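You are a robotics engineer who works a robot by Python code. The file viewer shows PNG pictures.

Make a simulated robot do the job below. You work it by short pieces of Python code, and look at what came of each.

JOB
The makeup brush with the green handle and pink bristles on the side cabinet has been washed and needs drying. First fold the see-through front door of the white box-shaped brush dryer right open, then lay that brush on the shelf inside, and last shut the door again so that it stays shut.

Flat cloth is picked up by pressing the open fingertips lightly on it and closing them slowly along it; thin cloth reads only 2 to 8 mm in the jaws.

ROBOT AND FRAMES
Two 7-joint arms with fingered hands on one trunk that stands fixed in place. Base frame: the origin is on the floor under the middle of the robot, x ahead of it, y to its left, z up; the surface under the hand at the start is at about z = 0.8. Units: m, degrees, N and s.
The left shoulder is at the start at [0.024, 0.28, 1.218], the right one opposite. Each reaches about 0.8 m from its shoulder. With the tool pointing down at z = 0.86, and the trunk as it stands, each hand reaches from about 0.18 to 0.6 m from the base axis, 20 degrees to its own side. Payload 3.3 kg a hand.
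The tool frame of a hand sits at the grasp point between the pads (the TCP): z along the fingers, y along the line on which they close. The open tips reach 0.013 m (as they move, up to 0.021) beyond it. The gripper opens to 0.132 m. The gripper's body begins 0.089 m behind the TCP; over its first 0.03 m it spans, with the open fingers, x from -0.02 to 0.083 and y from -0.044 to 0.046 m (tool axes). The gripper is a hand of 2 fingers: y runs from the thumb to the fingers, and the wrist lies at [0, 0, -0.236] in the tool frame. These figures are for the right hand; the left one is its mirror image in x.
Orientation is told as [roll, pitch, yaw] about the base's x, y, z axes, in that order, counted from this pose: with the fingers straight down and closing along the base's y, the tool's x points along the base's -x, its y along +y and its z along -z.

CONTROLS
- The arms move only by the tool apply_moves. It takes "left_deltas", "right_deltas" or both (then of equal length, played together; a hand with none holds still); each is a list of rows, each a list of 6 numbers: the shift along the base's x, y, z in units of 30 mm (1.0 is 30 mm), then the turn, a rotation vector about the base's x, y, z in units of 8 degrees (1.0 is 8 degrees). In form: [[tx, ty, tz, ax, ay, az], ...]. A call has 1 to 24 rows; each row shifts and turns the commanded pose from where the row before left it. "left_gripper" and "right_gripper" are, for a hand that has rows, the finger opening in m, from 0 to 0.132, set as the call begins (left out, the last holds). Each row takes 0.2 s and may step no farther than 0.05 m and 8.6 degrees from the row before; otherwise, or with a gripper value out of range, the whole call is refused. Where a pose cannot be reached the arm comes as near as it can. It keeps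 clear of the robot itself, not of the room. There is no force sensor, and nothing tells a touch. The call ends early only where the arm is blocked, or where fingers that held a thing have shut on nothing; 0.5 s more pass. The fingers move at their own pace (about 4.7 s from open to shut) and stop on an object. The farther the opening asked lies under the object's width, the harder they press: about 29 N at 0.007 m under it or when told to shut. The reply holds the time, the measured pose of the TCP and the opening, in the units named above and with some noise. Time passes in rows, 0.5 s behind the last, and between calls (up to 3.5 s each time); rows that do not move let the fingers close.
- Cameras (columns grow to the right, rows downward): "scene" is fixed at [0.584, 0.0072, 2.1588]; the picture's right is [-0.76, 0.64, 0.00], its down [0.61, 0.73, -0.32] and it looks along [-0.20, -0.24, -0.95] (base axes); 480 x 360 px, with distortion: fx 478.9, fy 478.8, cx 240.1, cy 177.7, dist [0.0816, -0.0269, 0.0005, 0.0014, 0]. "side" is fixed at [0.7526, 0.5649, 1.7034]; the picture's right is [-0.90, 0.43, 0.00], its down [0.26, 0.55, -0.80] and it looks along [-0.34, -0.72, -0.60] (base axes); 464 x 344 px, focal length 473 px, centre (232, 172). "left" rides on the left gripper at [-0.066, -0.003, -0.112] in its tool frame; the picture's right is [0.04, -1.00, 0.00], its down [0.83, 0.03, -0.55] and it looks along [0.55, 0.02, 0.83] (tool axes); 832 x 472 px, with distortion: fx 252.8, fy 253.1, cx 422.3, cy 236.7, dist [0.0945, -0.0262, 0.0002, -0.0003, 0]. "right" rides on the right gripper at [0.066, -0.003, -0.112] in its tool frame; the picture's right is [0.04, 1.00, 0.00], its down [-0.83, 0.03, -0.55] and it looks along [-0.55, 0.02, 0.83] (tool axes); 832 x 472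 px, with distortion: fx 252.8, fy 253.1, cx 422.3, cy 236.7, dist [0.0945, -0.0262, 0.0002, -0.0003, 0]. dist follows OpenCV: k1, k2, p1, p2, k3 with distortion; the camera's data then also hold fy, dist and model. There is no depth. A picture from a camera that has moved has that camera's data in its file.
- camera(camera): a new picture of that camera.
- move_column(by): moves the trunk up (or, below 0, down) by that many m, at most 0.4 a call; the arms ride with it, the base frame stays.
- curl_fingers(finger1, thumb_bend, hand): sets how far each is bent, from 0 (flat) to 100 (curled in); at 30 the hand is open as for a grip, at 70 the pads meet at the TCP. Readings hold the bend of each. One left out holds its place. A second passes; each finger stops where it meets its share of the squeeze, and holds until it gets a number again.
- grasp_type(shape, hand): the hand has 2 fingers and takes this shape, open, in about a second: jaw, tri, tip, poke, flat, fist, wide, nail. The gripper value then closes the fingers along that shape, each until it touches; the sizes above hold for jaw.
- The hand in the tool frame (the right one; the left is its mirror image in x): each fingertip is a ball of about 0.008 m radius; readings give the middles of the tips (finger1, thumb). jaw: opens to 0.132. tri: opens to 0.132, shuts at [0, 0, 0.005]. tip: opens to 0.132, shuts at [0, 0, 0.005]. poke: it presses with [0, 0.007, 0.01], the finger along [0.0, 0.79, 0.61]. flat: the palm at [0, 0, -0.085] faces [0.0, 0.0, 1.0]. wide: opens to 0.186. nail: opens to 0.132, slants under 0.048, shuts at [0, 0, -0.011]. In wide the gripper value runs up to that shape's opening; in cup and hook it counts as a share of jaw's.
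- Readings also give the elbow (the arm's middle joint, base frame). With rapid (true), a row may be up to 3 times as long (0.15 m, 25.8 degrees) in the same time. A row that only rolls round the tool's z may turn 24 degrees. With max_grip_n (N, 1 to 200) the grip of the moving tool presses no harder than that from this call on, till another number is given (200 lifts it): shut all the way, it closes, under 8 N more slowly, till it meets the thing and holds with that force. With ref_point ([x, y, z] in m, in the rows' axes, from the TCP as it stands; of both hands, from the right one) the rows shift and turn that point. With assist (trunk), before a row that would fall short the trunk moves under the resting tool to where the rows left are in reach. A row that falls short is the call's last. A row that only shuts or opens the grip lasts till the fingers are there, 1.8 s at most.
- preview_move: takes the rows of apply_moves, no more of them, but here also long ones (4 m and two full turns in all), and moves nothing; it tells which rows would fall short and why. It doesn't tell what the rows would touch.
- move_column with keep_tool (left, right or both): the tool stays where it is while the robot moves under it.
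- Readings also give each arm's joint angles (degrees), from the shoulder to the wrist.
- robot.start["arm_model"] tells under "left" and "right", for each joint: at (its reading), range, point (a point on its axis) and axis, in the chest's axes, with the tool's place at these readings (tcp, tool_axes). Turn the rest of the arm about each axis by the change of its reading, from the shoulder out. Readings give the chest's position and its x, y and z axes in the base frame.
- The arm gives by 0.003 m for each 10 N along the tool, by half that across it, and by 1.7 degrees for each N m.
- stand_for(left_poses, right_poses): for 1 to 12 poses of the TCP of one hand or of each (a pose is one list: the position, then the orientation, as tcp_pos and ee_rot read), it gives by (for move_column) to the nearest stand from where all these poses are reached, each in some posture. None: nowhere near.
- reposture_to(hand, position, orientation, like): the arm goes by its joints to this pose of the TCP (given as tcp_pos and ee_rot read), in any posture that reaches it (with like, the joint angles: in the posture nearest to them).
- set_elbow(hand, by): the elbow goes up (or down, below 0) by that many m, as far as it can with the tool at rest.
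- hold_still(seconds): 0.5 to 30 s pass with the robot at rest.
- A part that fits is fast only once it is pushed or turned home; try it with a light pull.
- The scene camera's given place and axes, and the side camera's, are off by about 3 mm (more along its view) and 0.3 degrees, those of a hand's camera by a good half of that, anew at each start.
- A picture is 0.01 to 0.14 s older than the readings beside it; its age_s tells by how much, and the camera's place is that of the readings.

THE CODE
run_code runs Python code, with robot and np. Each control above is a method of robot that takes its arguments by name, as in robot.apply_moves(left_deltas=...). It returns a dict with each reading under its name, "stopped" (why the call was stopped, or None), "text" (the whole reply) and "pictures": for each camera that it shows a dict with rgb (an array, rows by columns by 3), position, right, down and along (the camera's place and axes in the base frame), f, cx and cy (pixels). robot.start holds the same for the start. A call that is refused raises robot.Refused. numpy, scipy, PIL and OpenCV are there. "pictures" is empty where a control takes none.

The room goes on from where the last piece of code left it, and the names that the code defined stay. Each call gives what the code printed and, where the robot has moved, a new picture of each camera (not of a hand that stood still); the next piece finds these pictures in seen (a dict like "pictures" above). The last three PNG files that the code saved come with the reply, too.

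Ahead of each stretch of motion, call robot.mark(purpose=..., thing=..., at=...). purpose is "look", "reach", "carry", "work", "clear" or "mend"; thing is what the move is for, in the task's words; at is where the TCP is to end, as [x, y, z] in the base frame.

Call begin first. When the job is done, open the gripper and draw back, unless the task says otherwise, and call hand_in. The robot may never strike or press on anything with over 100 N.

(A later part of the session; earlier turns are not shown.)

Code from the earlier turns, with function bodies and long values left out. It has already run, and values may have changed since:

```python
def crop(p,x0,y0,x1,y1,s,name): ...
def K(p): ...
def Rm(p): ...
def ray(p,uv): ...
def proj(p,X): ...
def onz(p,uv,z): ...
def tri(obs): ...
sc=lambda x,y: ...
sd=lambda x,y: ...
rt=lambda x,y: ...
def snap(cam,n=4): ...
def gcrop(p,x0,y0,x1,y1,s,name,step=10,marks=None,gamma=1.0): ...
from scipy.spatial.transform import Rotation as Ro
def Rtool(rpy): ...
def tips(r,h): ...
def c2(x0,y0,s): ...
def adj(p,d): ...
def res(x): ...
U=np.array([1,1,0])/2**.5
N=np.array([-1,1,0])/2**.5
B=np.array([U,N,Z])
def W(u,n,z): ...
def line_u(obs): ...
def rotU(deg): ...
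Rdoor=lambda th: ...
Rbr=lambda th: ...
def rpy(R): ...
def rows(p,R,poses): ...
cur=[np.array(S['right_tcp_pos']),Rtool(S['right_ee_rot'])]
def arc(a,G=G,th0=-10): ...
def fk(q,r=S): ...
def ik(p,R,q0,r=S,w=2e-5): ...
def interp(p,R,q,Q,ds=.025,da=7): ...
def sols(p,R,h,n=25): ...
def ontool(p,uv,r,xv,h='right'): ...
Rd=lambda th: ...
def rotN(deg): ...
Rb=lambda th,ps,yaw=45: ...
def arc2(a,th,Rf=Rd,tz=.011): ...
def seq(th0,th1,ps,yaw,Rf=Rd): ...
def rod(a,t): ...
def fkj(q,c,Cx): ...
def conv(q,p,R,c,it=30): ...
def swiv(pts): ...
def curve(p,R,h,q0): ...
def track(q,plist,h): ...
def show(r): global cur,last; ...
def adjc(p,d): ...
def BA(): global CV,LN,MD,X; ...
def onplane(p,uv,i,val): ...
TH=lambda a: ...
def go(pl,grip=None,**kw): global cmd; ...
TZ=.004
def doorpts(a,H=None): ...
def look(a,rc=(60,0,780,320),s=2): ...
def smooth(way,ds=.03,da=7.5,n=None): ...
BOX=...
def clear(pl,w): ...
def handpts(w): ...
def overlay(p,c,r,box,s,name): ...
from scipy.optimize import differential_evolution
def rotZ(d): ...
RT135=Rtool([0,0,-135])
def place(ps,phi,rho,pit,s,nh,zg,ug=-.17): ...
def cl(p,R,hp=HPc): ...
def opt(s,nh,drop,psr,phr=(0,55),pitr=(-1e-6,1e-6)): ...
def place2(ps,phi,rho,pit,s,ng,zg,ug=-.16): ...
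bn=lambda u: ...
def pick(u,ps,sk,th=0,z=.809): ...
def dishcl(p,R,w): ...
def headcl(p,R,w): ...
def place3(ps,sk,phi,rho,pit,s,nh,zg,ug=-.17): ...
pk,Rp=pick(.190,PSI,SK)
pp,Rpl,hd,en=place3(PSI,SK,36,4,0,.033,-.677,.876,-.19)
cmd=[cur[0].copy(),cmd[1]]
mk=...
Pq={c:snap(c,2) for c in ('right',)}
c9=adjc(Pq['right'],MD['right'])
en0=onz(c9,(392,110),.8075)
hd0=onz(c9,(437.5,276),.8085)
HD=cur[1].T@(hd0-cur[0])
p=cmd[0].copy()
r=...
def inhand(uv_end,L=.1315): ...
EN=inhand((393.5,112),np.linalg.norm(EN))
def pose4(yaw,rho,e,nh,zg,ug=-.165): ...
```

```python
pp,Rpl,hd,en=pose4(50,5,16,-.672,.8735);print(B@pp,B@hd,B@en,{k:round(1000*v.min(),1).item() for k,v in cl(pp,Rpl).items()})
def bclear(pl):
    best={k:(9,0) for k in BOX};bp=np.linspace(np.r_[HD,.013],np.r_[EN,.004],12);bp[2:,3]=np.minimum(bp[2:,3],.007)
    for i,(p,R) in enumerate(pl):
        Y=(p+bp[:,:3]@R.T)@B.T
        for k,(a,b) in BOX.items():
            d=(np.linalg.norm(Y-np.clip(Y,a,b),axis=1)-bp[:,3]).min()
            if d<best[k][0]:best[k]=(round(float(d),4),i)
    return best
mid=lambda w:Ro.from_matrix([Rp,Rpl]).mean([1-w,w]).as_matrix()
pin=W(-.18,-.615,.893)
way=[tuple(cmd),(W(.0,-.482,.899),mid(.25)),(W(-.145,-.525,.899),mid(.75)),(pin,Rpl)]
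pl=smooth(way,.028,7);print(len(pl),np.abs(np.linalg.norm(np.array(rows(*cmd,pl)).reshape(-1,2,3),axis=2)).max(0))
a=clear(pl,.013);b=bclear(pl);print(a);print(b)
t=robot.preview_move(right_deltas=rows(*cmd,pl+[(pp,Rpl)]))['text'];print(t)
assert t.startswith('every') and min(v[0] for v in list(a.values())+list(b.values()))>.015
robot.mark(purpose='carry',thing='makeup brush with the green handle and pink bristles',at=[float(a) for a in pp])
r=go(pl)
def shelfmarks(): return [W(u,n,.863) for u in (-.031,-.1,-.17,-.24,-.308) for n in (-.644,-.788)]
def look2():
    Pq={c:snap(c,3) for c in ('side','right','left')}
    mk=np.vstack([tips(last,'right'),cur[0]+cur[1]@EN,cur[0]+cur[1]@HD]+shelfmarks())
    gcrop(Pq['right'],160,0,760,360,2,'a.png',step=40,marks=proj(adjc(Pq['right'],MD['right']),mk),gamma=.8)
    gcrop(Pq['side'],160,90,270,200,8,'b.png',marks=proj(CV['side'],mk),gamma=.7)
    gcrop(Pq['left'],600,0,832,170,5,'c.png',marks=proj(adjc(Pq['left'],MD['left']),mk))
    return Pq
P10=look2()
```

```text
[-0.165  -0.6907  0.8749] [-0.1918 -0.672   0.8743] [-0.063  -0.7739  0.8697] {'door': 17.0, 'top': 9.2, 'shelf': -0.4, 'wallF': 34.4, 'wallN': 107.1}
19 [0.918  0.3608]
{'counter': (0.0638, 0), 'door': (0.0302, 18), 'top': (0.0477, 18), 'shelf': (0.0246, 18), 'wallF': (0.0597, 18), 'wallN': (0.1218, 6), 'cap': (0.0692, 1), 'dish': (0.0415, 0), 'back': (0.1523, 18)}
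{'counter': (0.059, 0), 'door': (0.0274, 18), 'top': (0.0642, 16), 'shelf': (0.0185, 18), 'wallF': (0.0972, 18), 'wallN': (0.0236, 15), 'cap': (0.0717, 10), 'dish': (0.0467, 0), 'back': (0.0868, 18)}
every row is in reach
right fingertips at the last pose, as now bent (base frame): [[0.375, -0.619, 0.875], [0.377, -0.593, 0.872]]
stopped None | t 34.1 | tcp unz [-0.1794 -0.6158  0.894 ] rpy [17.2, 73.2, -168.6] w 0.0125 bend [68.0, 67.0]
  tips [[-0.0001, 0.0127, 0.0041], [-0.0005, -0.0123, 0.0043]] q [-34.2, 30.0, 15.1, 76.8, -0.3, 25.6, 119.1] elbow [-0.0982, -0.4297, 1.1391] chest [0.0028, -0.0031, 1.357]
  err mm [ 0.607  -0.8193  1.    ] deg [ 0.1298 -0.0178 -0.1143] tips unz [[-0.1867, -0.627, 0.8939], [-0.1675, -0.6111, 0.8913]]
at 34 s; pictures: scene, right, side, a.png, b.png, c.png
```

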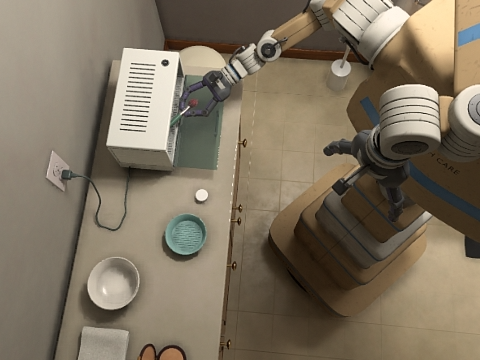

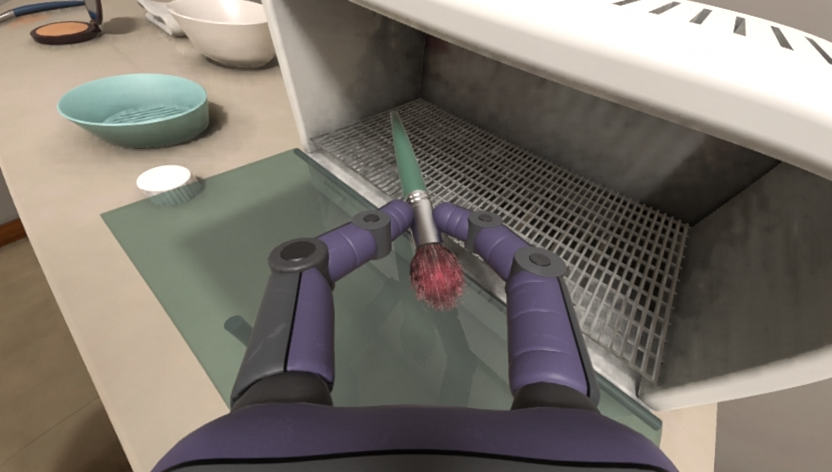

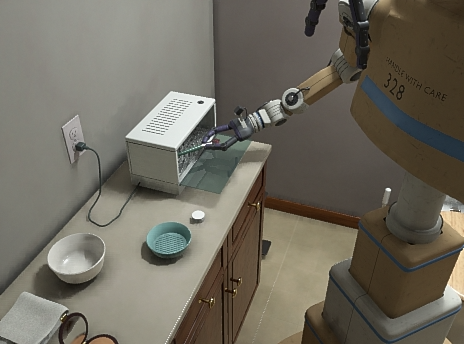

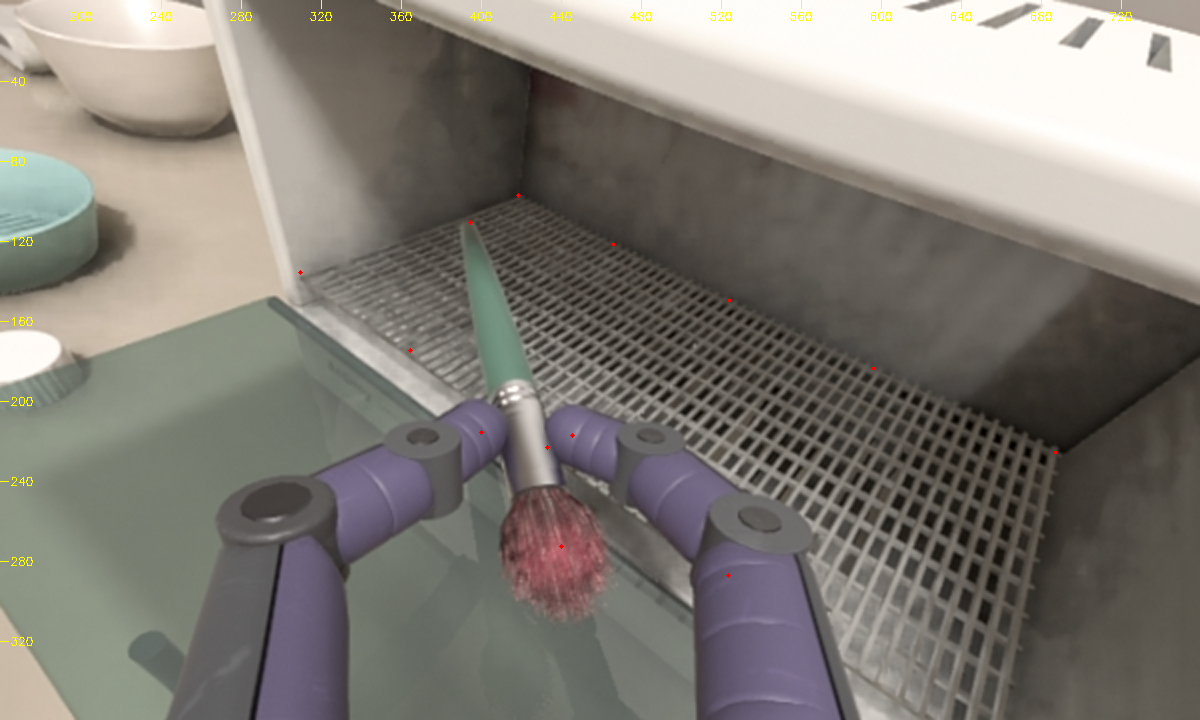

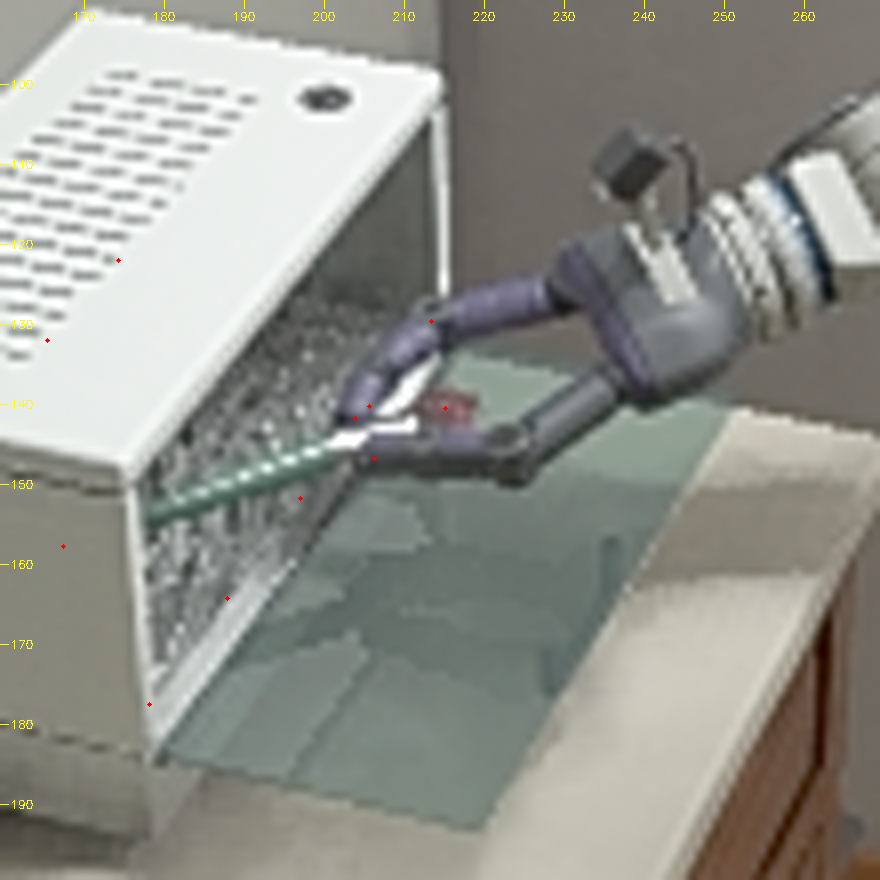

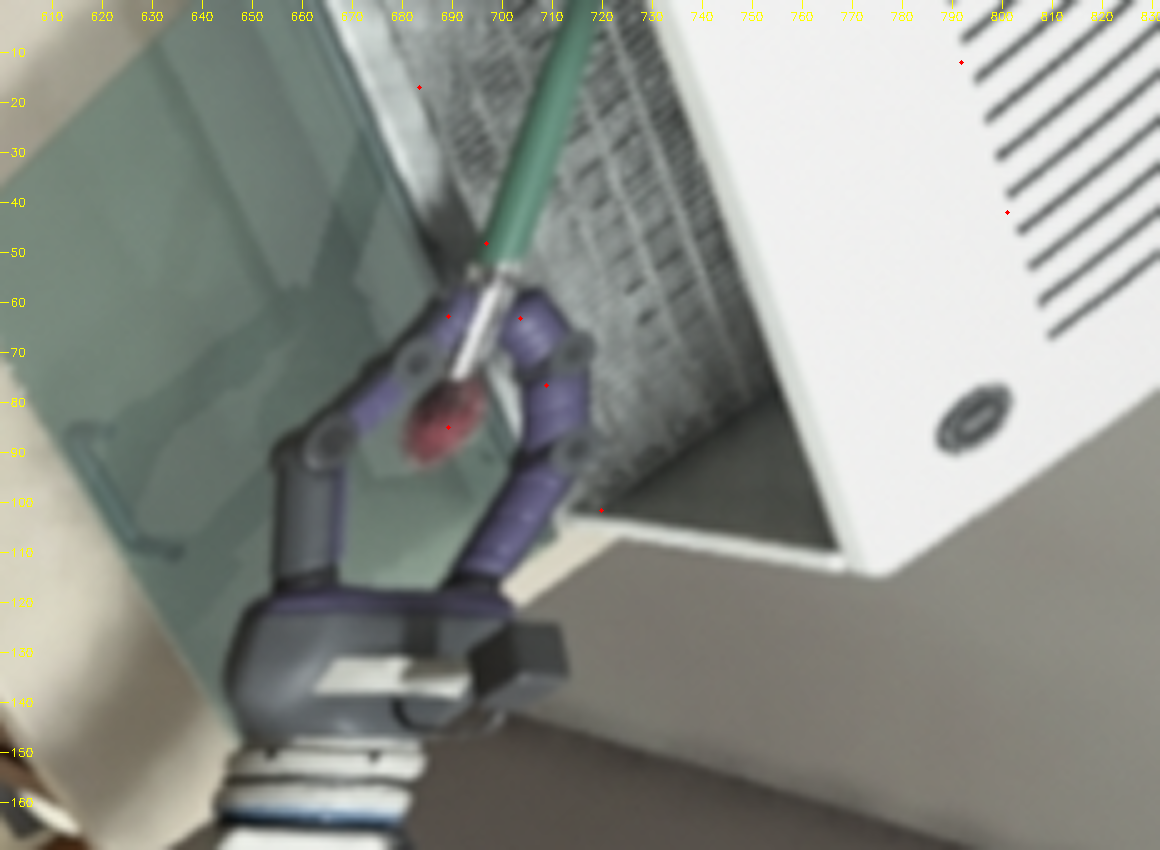

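```python
pf=pp+W(0,.0005,-.001)
pl=[(W(*a),Rpl) for a in ((-.179,-.621,.8925),(-.176,-.634,.891),(-.173,-.650,.889),(-.170,-.666,.8865),(-.167,-.679,.884),(-.1655,-.687,.881),(-.165,-.690,.877))]+[(pf,Rpl)]
r=go(pl)
P11=look2()
```

```text
stopped None | t 36.1 | tcp unz [-0.1645 -0.6912  0.873 ] rpy [17.2, 73.1, -168.6] w 0.0125 bend [68.0, 67.0]
  tips [[-0.0001, 0.0127, 0.0041], [-0.0005, -0.0123, 0.0043]] q [-14.5, 35.1, 9.1, 53.3, -5.6, 31.8, 118.0] elbow [-0.0121, -0.4512, 1.1206] chest [0.0033, -0.0034, 1.357]
  err mm [ 0.4563 -1.0076 -0.8729] deg [ 0.185   0.0655 -0.1144] tips unz [[-0.1718, -0.7024, 0.8729], [-0.1527, -0.6865, 0.8703]]
at 36 s; pictures: scene, right, side, a.png, b.png, c.png
```

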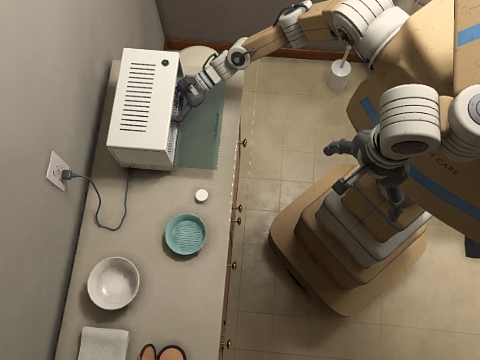

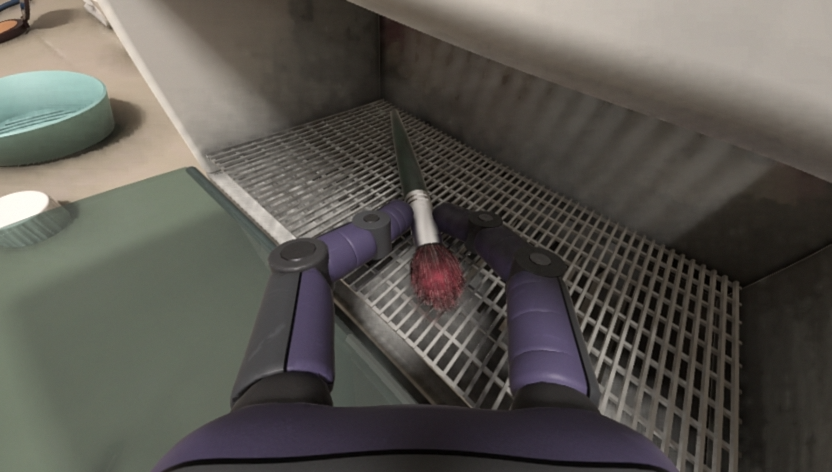

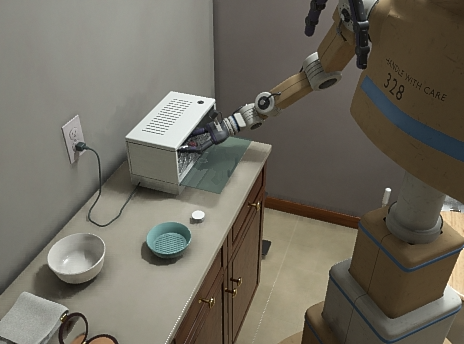

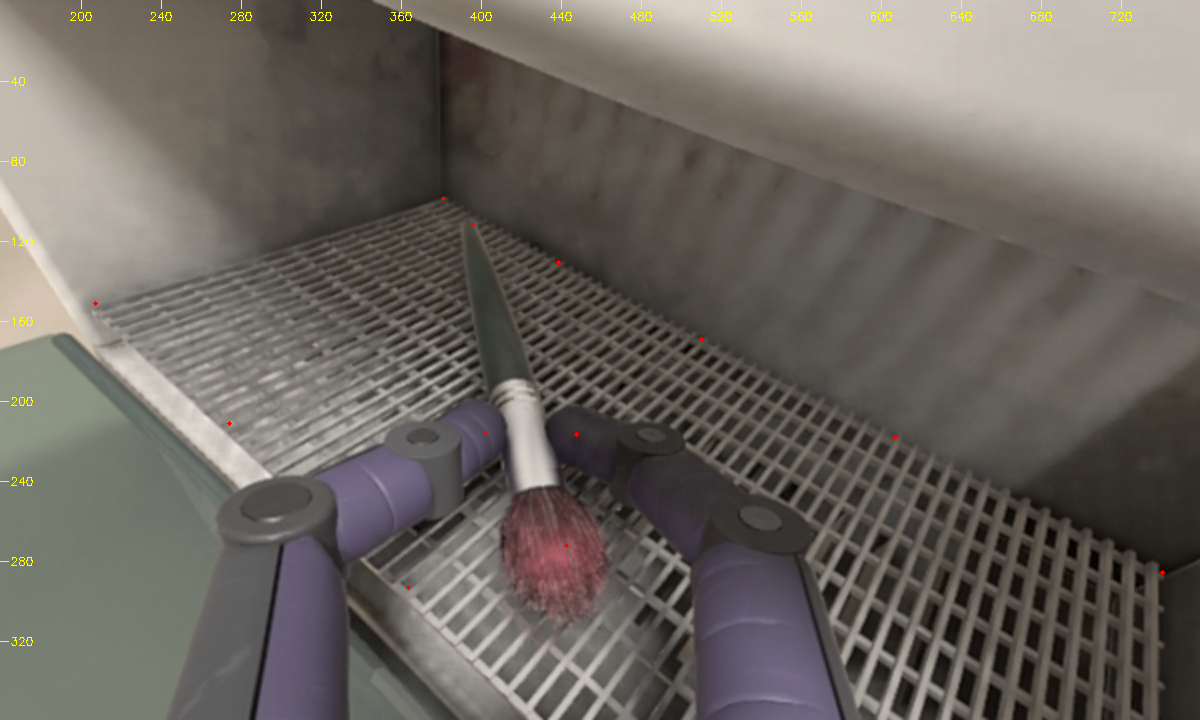

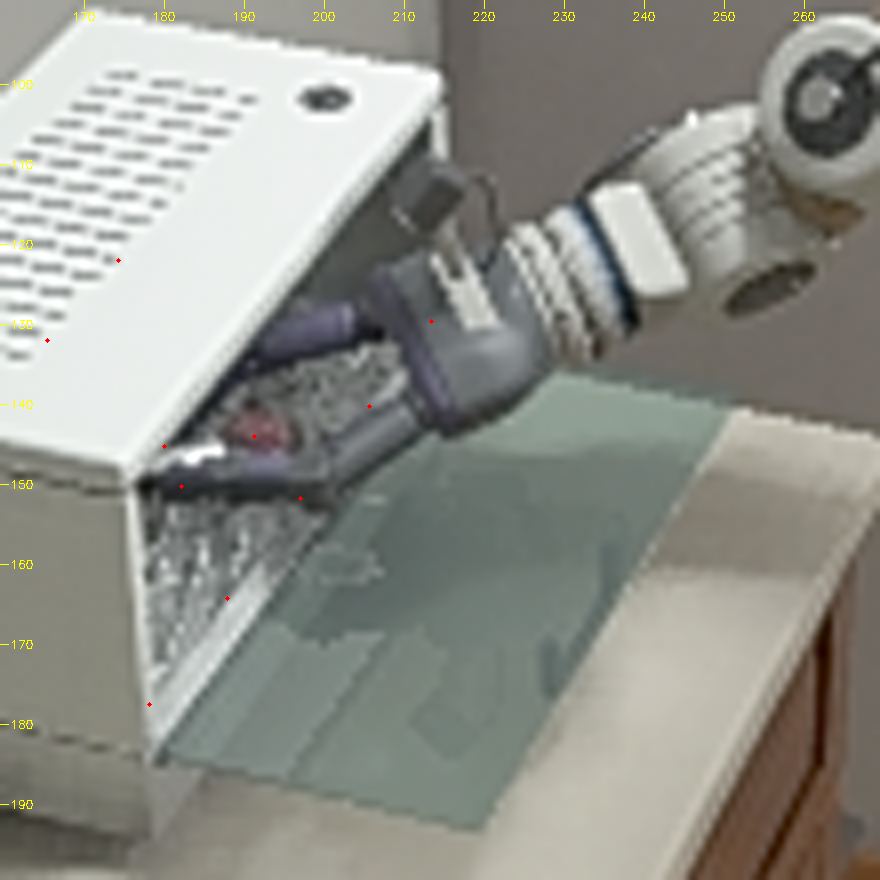

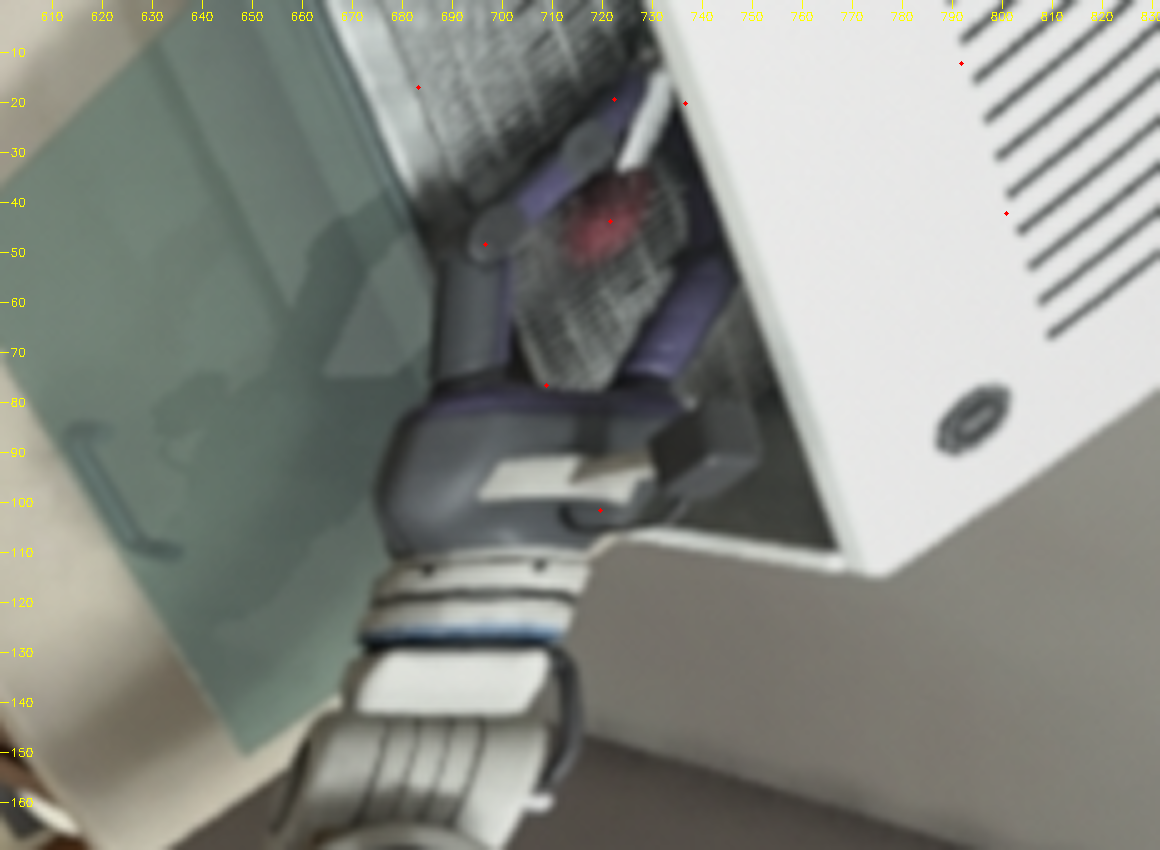

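```python
pout=W(-.19,-.60,.905)
robot.mark(purpose='clear',thing='makeup brush with the green handle and pink bristles',at=[float(a) for a in pout])
r=go([tuple(cmd)],.030)
P12=look2()
```

```text
stopped None | t 37.2 | tcp unz [-0.1647 -0.6912  0.8731] rpy [17.2, 73.1, -168.7] w 0.0312 bend [61.0, 61.0]
  tips [[-0.0001, 0.0231, 0.0048], [0.0004, -0.0231, 0.004]] q [-14.5, 35.1, 9.1, 53.3, -5.6, 31.7, 118.0] elbow [-0.0121, -0.4512, 1.1206] chest [0.0032, -0.0033, 1.357]
  err mm [ 0.3148 -1.0076 -0.7729] deg [ 0.1851  0.0654 -0.2144] tips unz [[-0.1795, -0.7095, 0.8737], [-0.1445, -0.6795, 0.8704]]
at 37 s; pictures: scene, right, side, a.png, b.png, c.png
```

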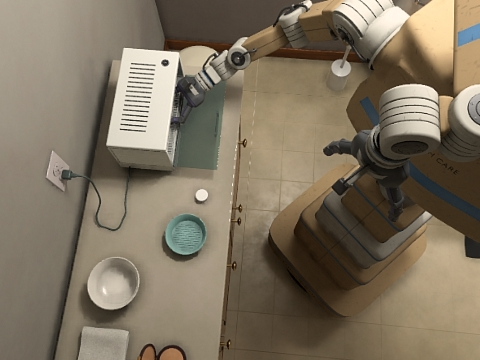

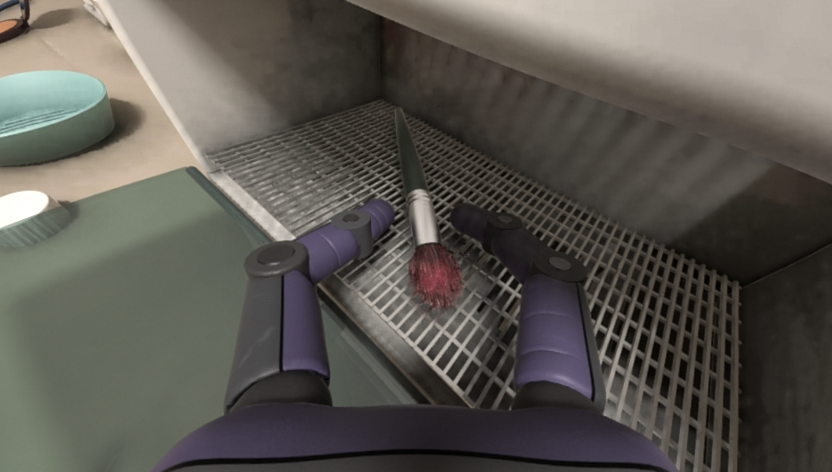

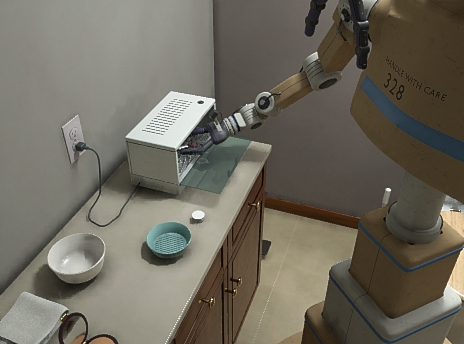

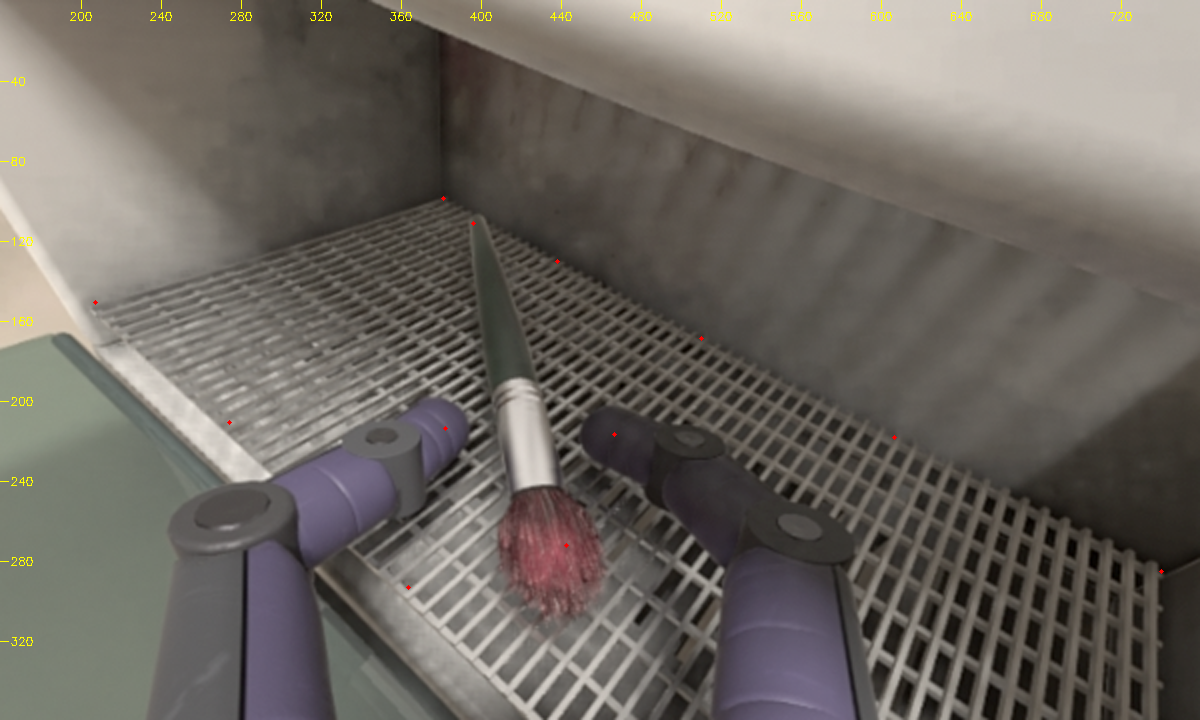

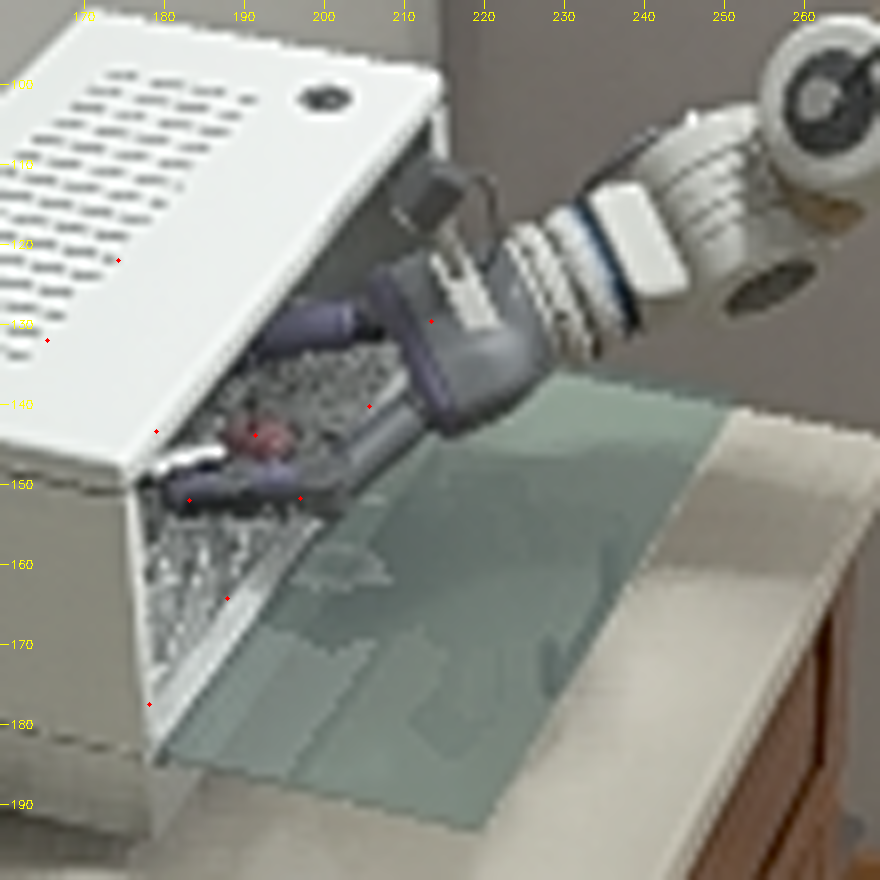

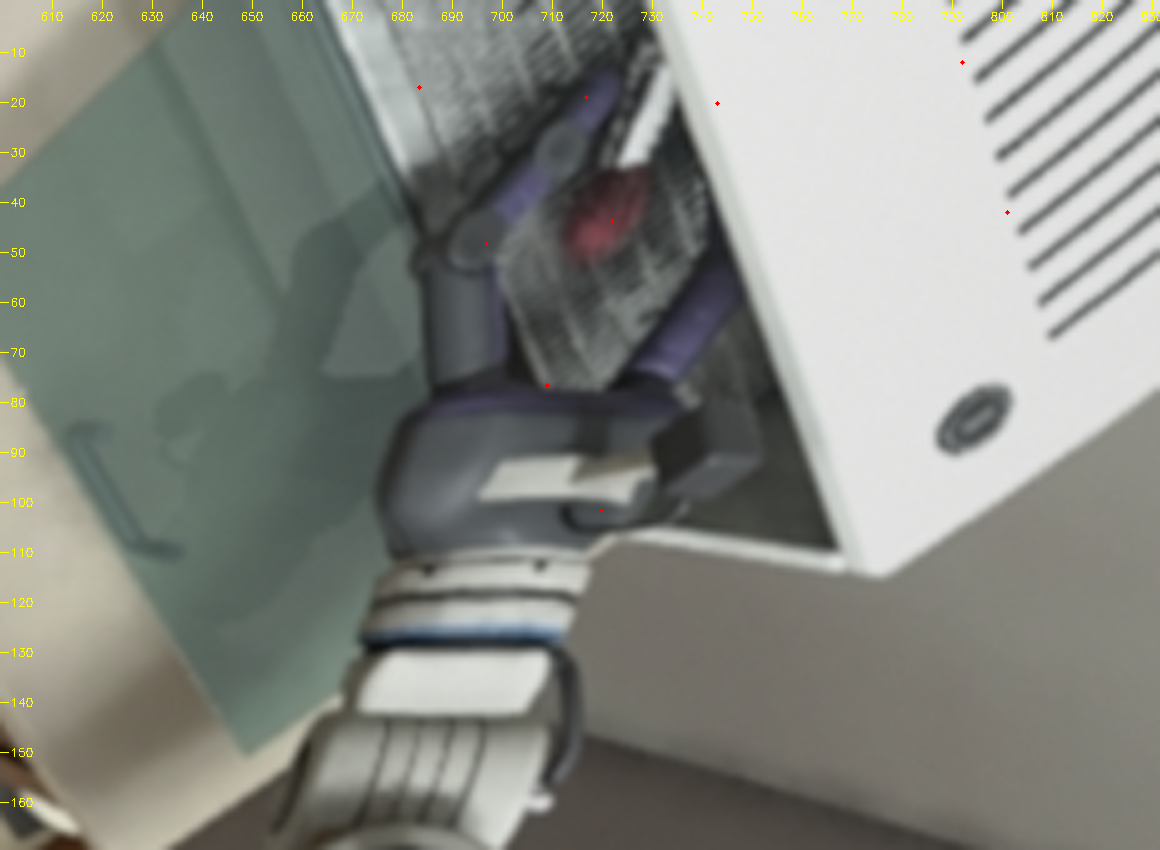

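```python
Rq=Rdoor(80);mid=lambda w:Ro.from_matrix([Rpl,Rq]).mean([1-w,w]).as_matrix()
out=[(W(*a),Rpl) for a in ((-.166,-.689,.879),(-.168,-.685,.889),(-.172,-.676,.899),(-.176,-.660,.905),(-.178,-.638,.907))]
way=[out[-1],(W(-.178,-.57,.905),mid(.35)),(W(-.172,-.495,.882),mid(.85)),(W(-.17,-.481,.852),Rq),(W(-.17,-.486,.830),Rq)]
pl2=smooth(way,.022,6)
pl=out+pl2;ws=[min(.094,.031+.007*(i+1)) for i in range(len(pl))]
print(len(pl),clear(pl,ws),clear(pl,.031))
hd=cur[0]+cur[1]@HD
print('head',[round(float((np.linalg.norm(p+handpts(.031)[:,:3]@R.T-hd,axis=1)-handpts(.031)[:,3]).min()-.014),3) for p,R in out])
print(robot.preview_move(right_deltas=rows(*cmd,pl[::2]+[pl[-1]]+[arc2(a,TH(a),Rdoor,TZ) for a in range(90,-1,-10)]))['text'])
print(np.round(track(np.array(last['right_joint angles']),pl+[arc2(a,TH(a),Rdoor,TZ) for a in range(90,-1,-10)],0))[::3].astype(int))
```

```text
17 {'counter': (0.018, 16), 'door': (0.0135, 14), 'top': (0.011, 0), 'shelf': (0.0031, 0), 'wallF': (0.0346, 0), 'wallN': (0.102, 1), 'cap': (0.142, 16), 'dish': (0.2204, 16), 'back': (0.0703, 0)} {'counter': (0.018, 16), 'door': (0.0136, 15), 'top': (0.011, 0), 'shelf': (0.0034, 0), 'wallF': (0.0346, 0), 'wallN': (0.1054, 0), 'cap': (0.1628, 16), 'dish': (0.233, 16), 'back': (0.0725, 0)}
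head [0.01, 0.012, 0.013, 0.012, 0.016]
every row is in reach
right fingertips at the last pose, as now bent (base frame): [[0.303, -0.577, 0.955], [0.335, -0.543, 0.956]]
[[-34 -14  35   9  53  -6  32 118  51  59]
 [-34 -27  34  15  70  -4  26 121  39  79]
 [-39 -35  26  17  81   1  21 118  31  93]
 [-51 -39  10  16  92  12  17 111  27 102]
 [-65 -36  -8  13  90  24  23 105  15  98]
 [-75 -26 -13  18  72  29  34 108  10  77]
 [-71 -26 -10  17  79  28  22 106  13  87]
 [-68 -33  -9  15 105  25  -5 100  14 113]
 [-67 -29  -3  19 117  23 -32  97  20  82]]
at 37 s; pictures: scene, side
```

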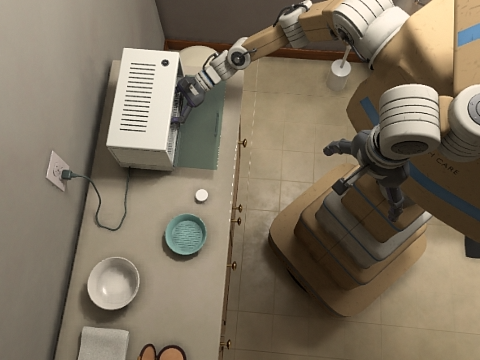

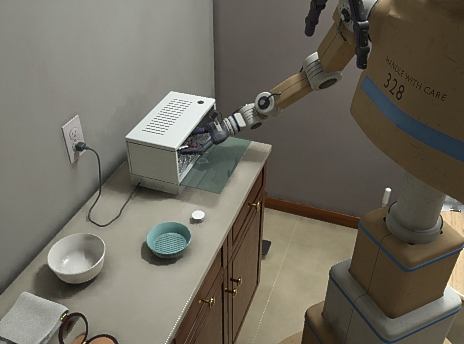

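```python
robot.mark(purpose='clear',thing='makeup brush with the green handle and pink bristles',at=[float(a) for a in out[-1][0]])
r=go(out,.05)
assert r['stopped'] is None
robot.mark(purpose='reach',thing='handle of the brush dryer door',at=[float(a) for a in W(-.17,-.523,.832)])
r=go(pl2,.094)
P13=look(90,(0,0,832,360),2)
```

```text
stopped None | t 38.8 | tcp unz [-0.1788 -0.6389  0.907 ] rpy [17.1, 72.9, -168.7] w 0.0501 bend [55.0, 55.0]
  tips [[-0.0002, 0.0331, 0.0053], [0.0, -0.0329, 0.0054]] q [-32.4, 31.8, 17.3, 76.9, -3.3, 23.4, 119.8] elbow [-0.0864, -0.4405, 1.1375] chest [0.0028, -0.0032, 1.357]
  err mm [-0.7566 -0.9417  0.    ] deg [ 0.3201  0.2159 -0.1189] tips unz [[-0.2009, -0.6641, 0.9082], [-0.1504, -0.622, 0.9026]]
stopped None | t 42.6 | tcp unz [-0.1706 -0.4872  0.8283] rpy [-0.4, 80.0, 134.6] w 0.0899 bend [42.0, 43.0]
  tips [[-0.0009, 0.0541, 0.0054], [0.0009, -0.0551, 0.0044]] q [-24.5, -8.9, 9.1, 66.5, 40.6, 32.7, 116.4] elbow [-0.0731, -0.2396, 1.0843] chest [0.0015, -0.001, 1.356]
  err mm [-0.5542 -1.1966 -1.7   ] deg [-0.0002 -0.0695 -0.0061] tips unz [[-0.2247, -0.4924, 0.8264], [-0.1155, -0.4917, 0.8285]]
at 43 s; pictures: scene, right, side, a.png, b.png, c.png
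```

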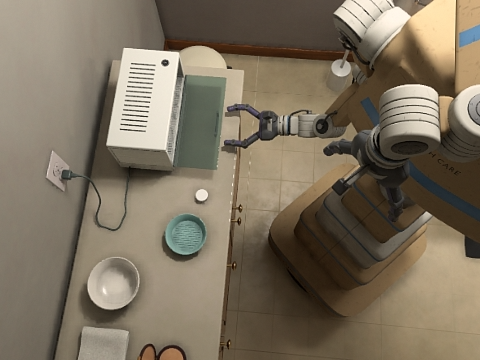

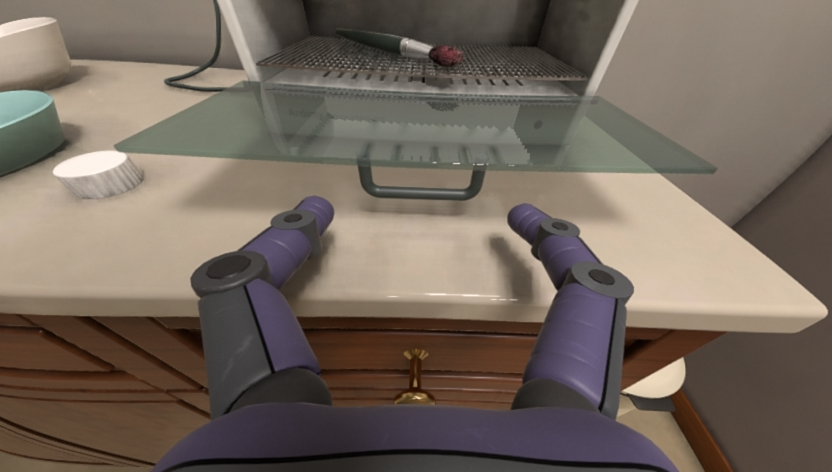

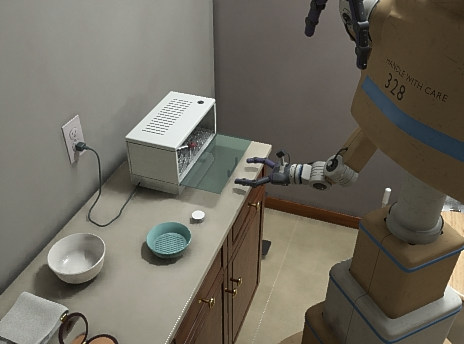

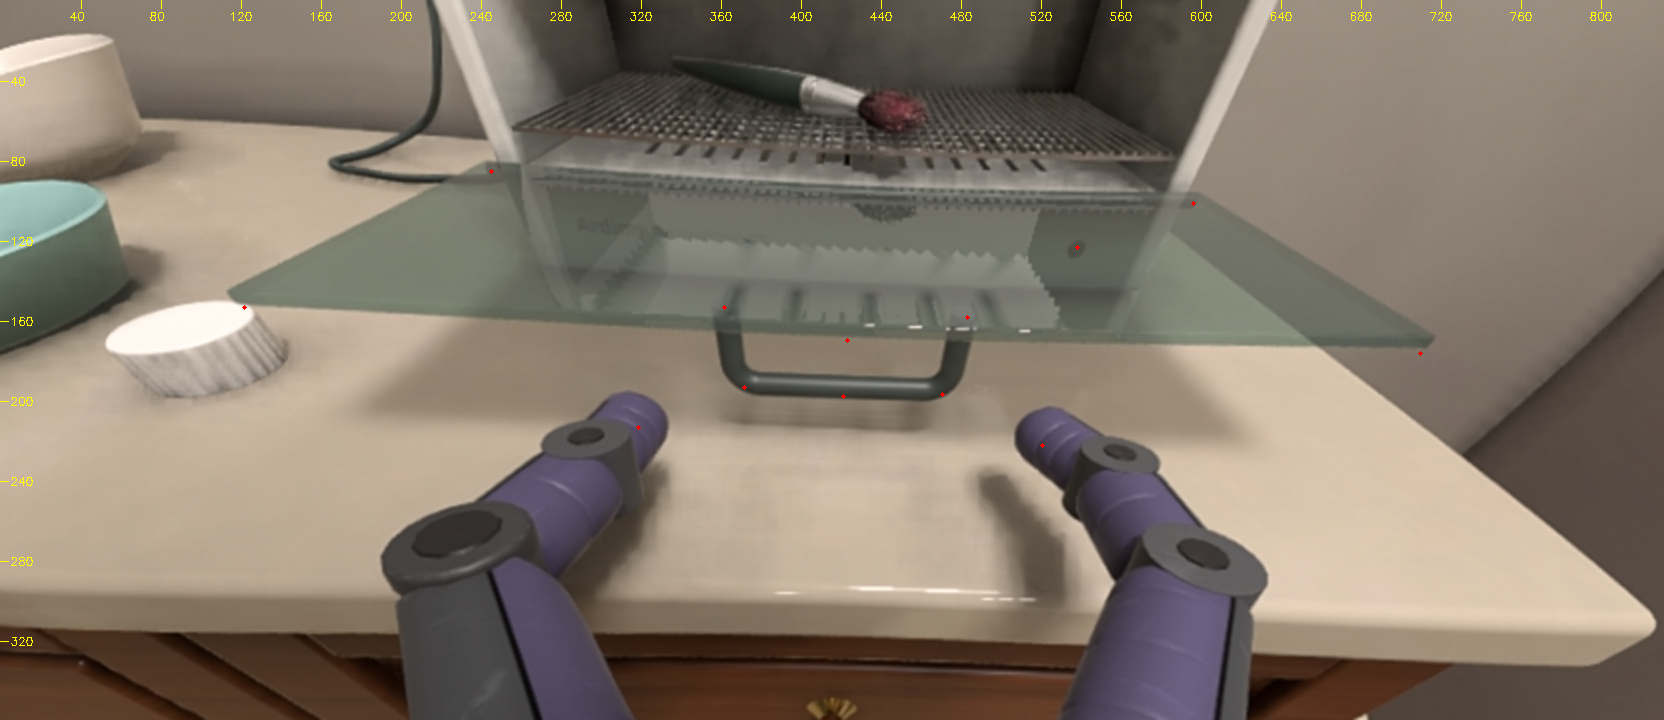

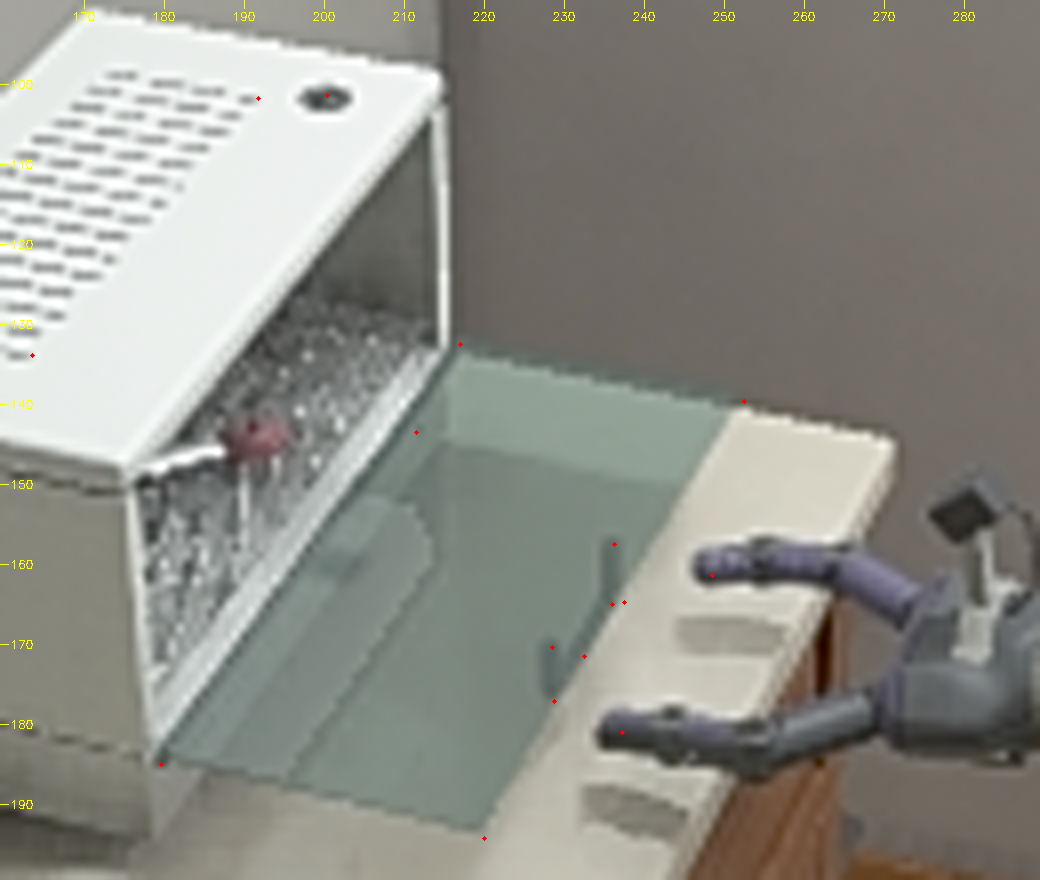

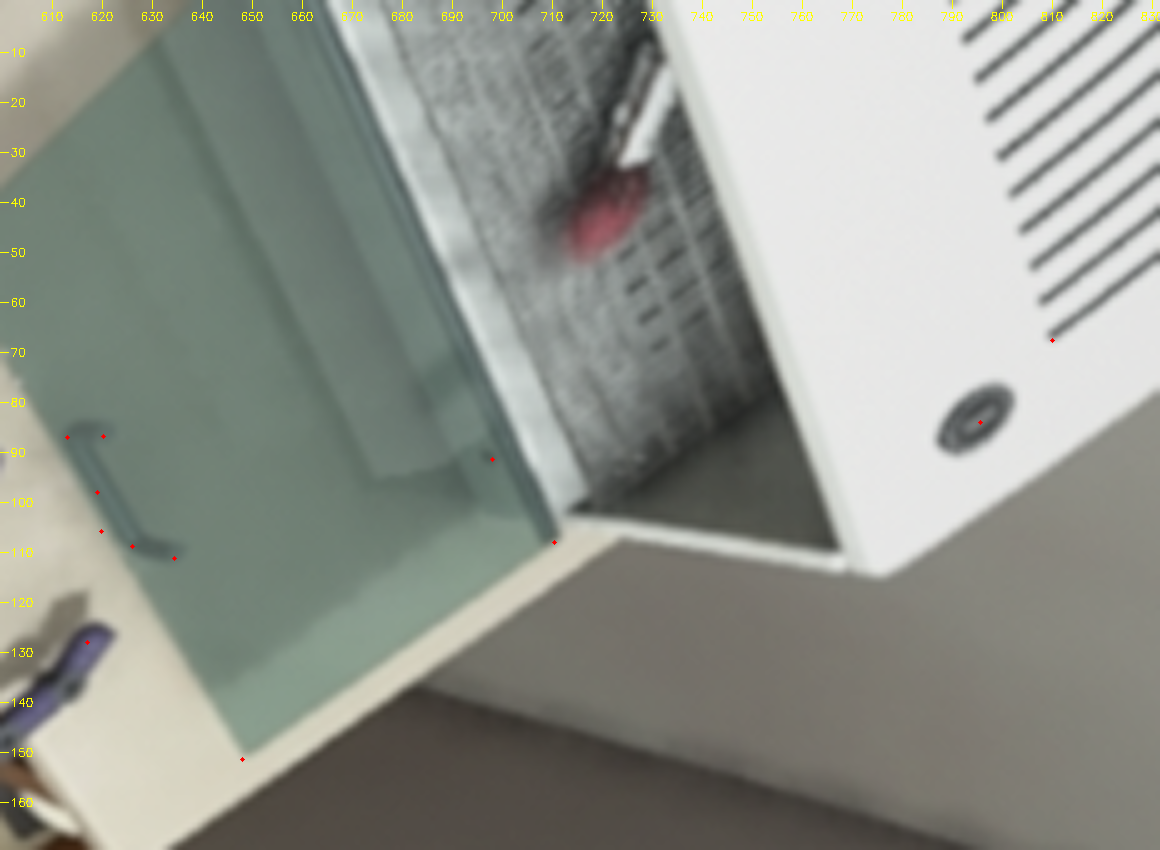

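```python
cmd=[cur[0]+W(0,.0005,.0007),cmd[1]]
H=W(-.1695,-.635,.8465);Gc=W(-.1695,-.6195,.956)
pg,Rg=arc2(90,80,Rdoor,TZ);print(B@pg)
t=robot.preview_move(right_deltas=rows(*cmd,[arc2(a,TH(a),Rdoor,TZ) for a in range(90,-1,-5)]))['text'];print(t);assert t.startswith('every')
robot.mark(purpose='reach',thing='handle of the brush dryer door',at=[float(a) for a in pg])
p=cmd[0].copy()
r=go([(p+(pg-p)*s,Rg) for s in (.2,.5,.8,1)],.087)
r=go([tuple(cmd)],0.0,max_grip_n=12)
P14=look(90,(260,120,600,300),4)
```

```text
[-0.1695 -0.5216  0.8317]
every row is in reach
right fingertips at the last pose, as now bent (base frame): [[0.281, -0.597, 0.955], [0.358, -0.519, 0.956]]
stopped None | t 43.8 | tcp unz [-0.1698 -0.5223  0.831 ] rpy [-0.4, 80.0, 134.6] w 0.0849 bend [44.0, 45.0]
  tips [[0.0002, 0.051, 0.0064], [0.0001, -0.0517, 0.0049]] q [-21.4, -6.1, 10.2, 66.0, 38.8, 29.2, 115.8] elbow [-0.0603, -0.2531, 1.0771] chest [0.0017, -0.0013, 1.356]
  err mm [-0.347  -0.7083 -0.6946] deg [-0.0002 -0.0695 -0.0061] tips unz [[-0.2208, -0.5286, 0.83], [-0.1181, -0.5271, 0.8303]]
stopped None | t 45.0 | tcp unz [-0.1696 -0.5236  0.83  ] rpy [-0.1, 80.0, 134.8] w 0.072 bend [48.0, 48.0]
  tips [[-0.0006, 0.0441, 0.0051], [0.0007, -0.044, 0.0045]] q [-21.3, -6.0, 10.3, 65.8, 38.7, 29.2, 115.8] elbow [-0.0596, -0.2554, 1.0735] chest [0.0015, -0.0015, 1.356]
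  err mm [-0.1349 -2.0518 -1.6946] deg [-0.     -0.0174 -0.1015] tips unz [[-0.2137, -0.5285, 0.8285], [-0.1256, -0.5282, 0.8299]]
at 45 s; pictures: scene, right, side, a.png, b.png, c.png
```

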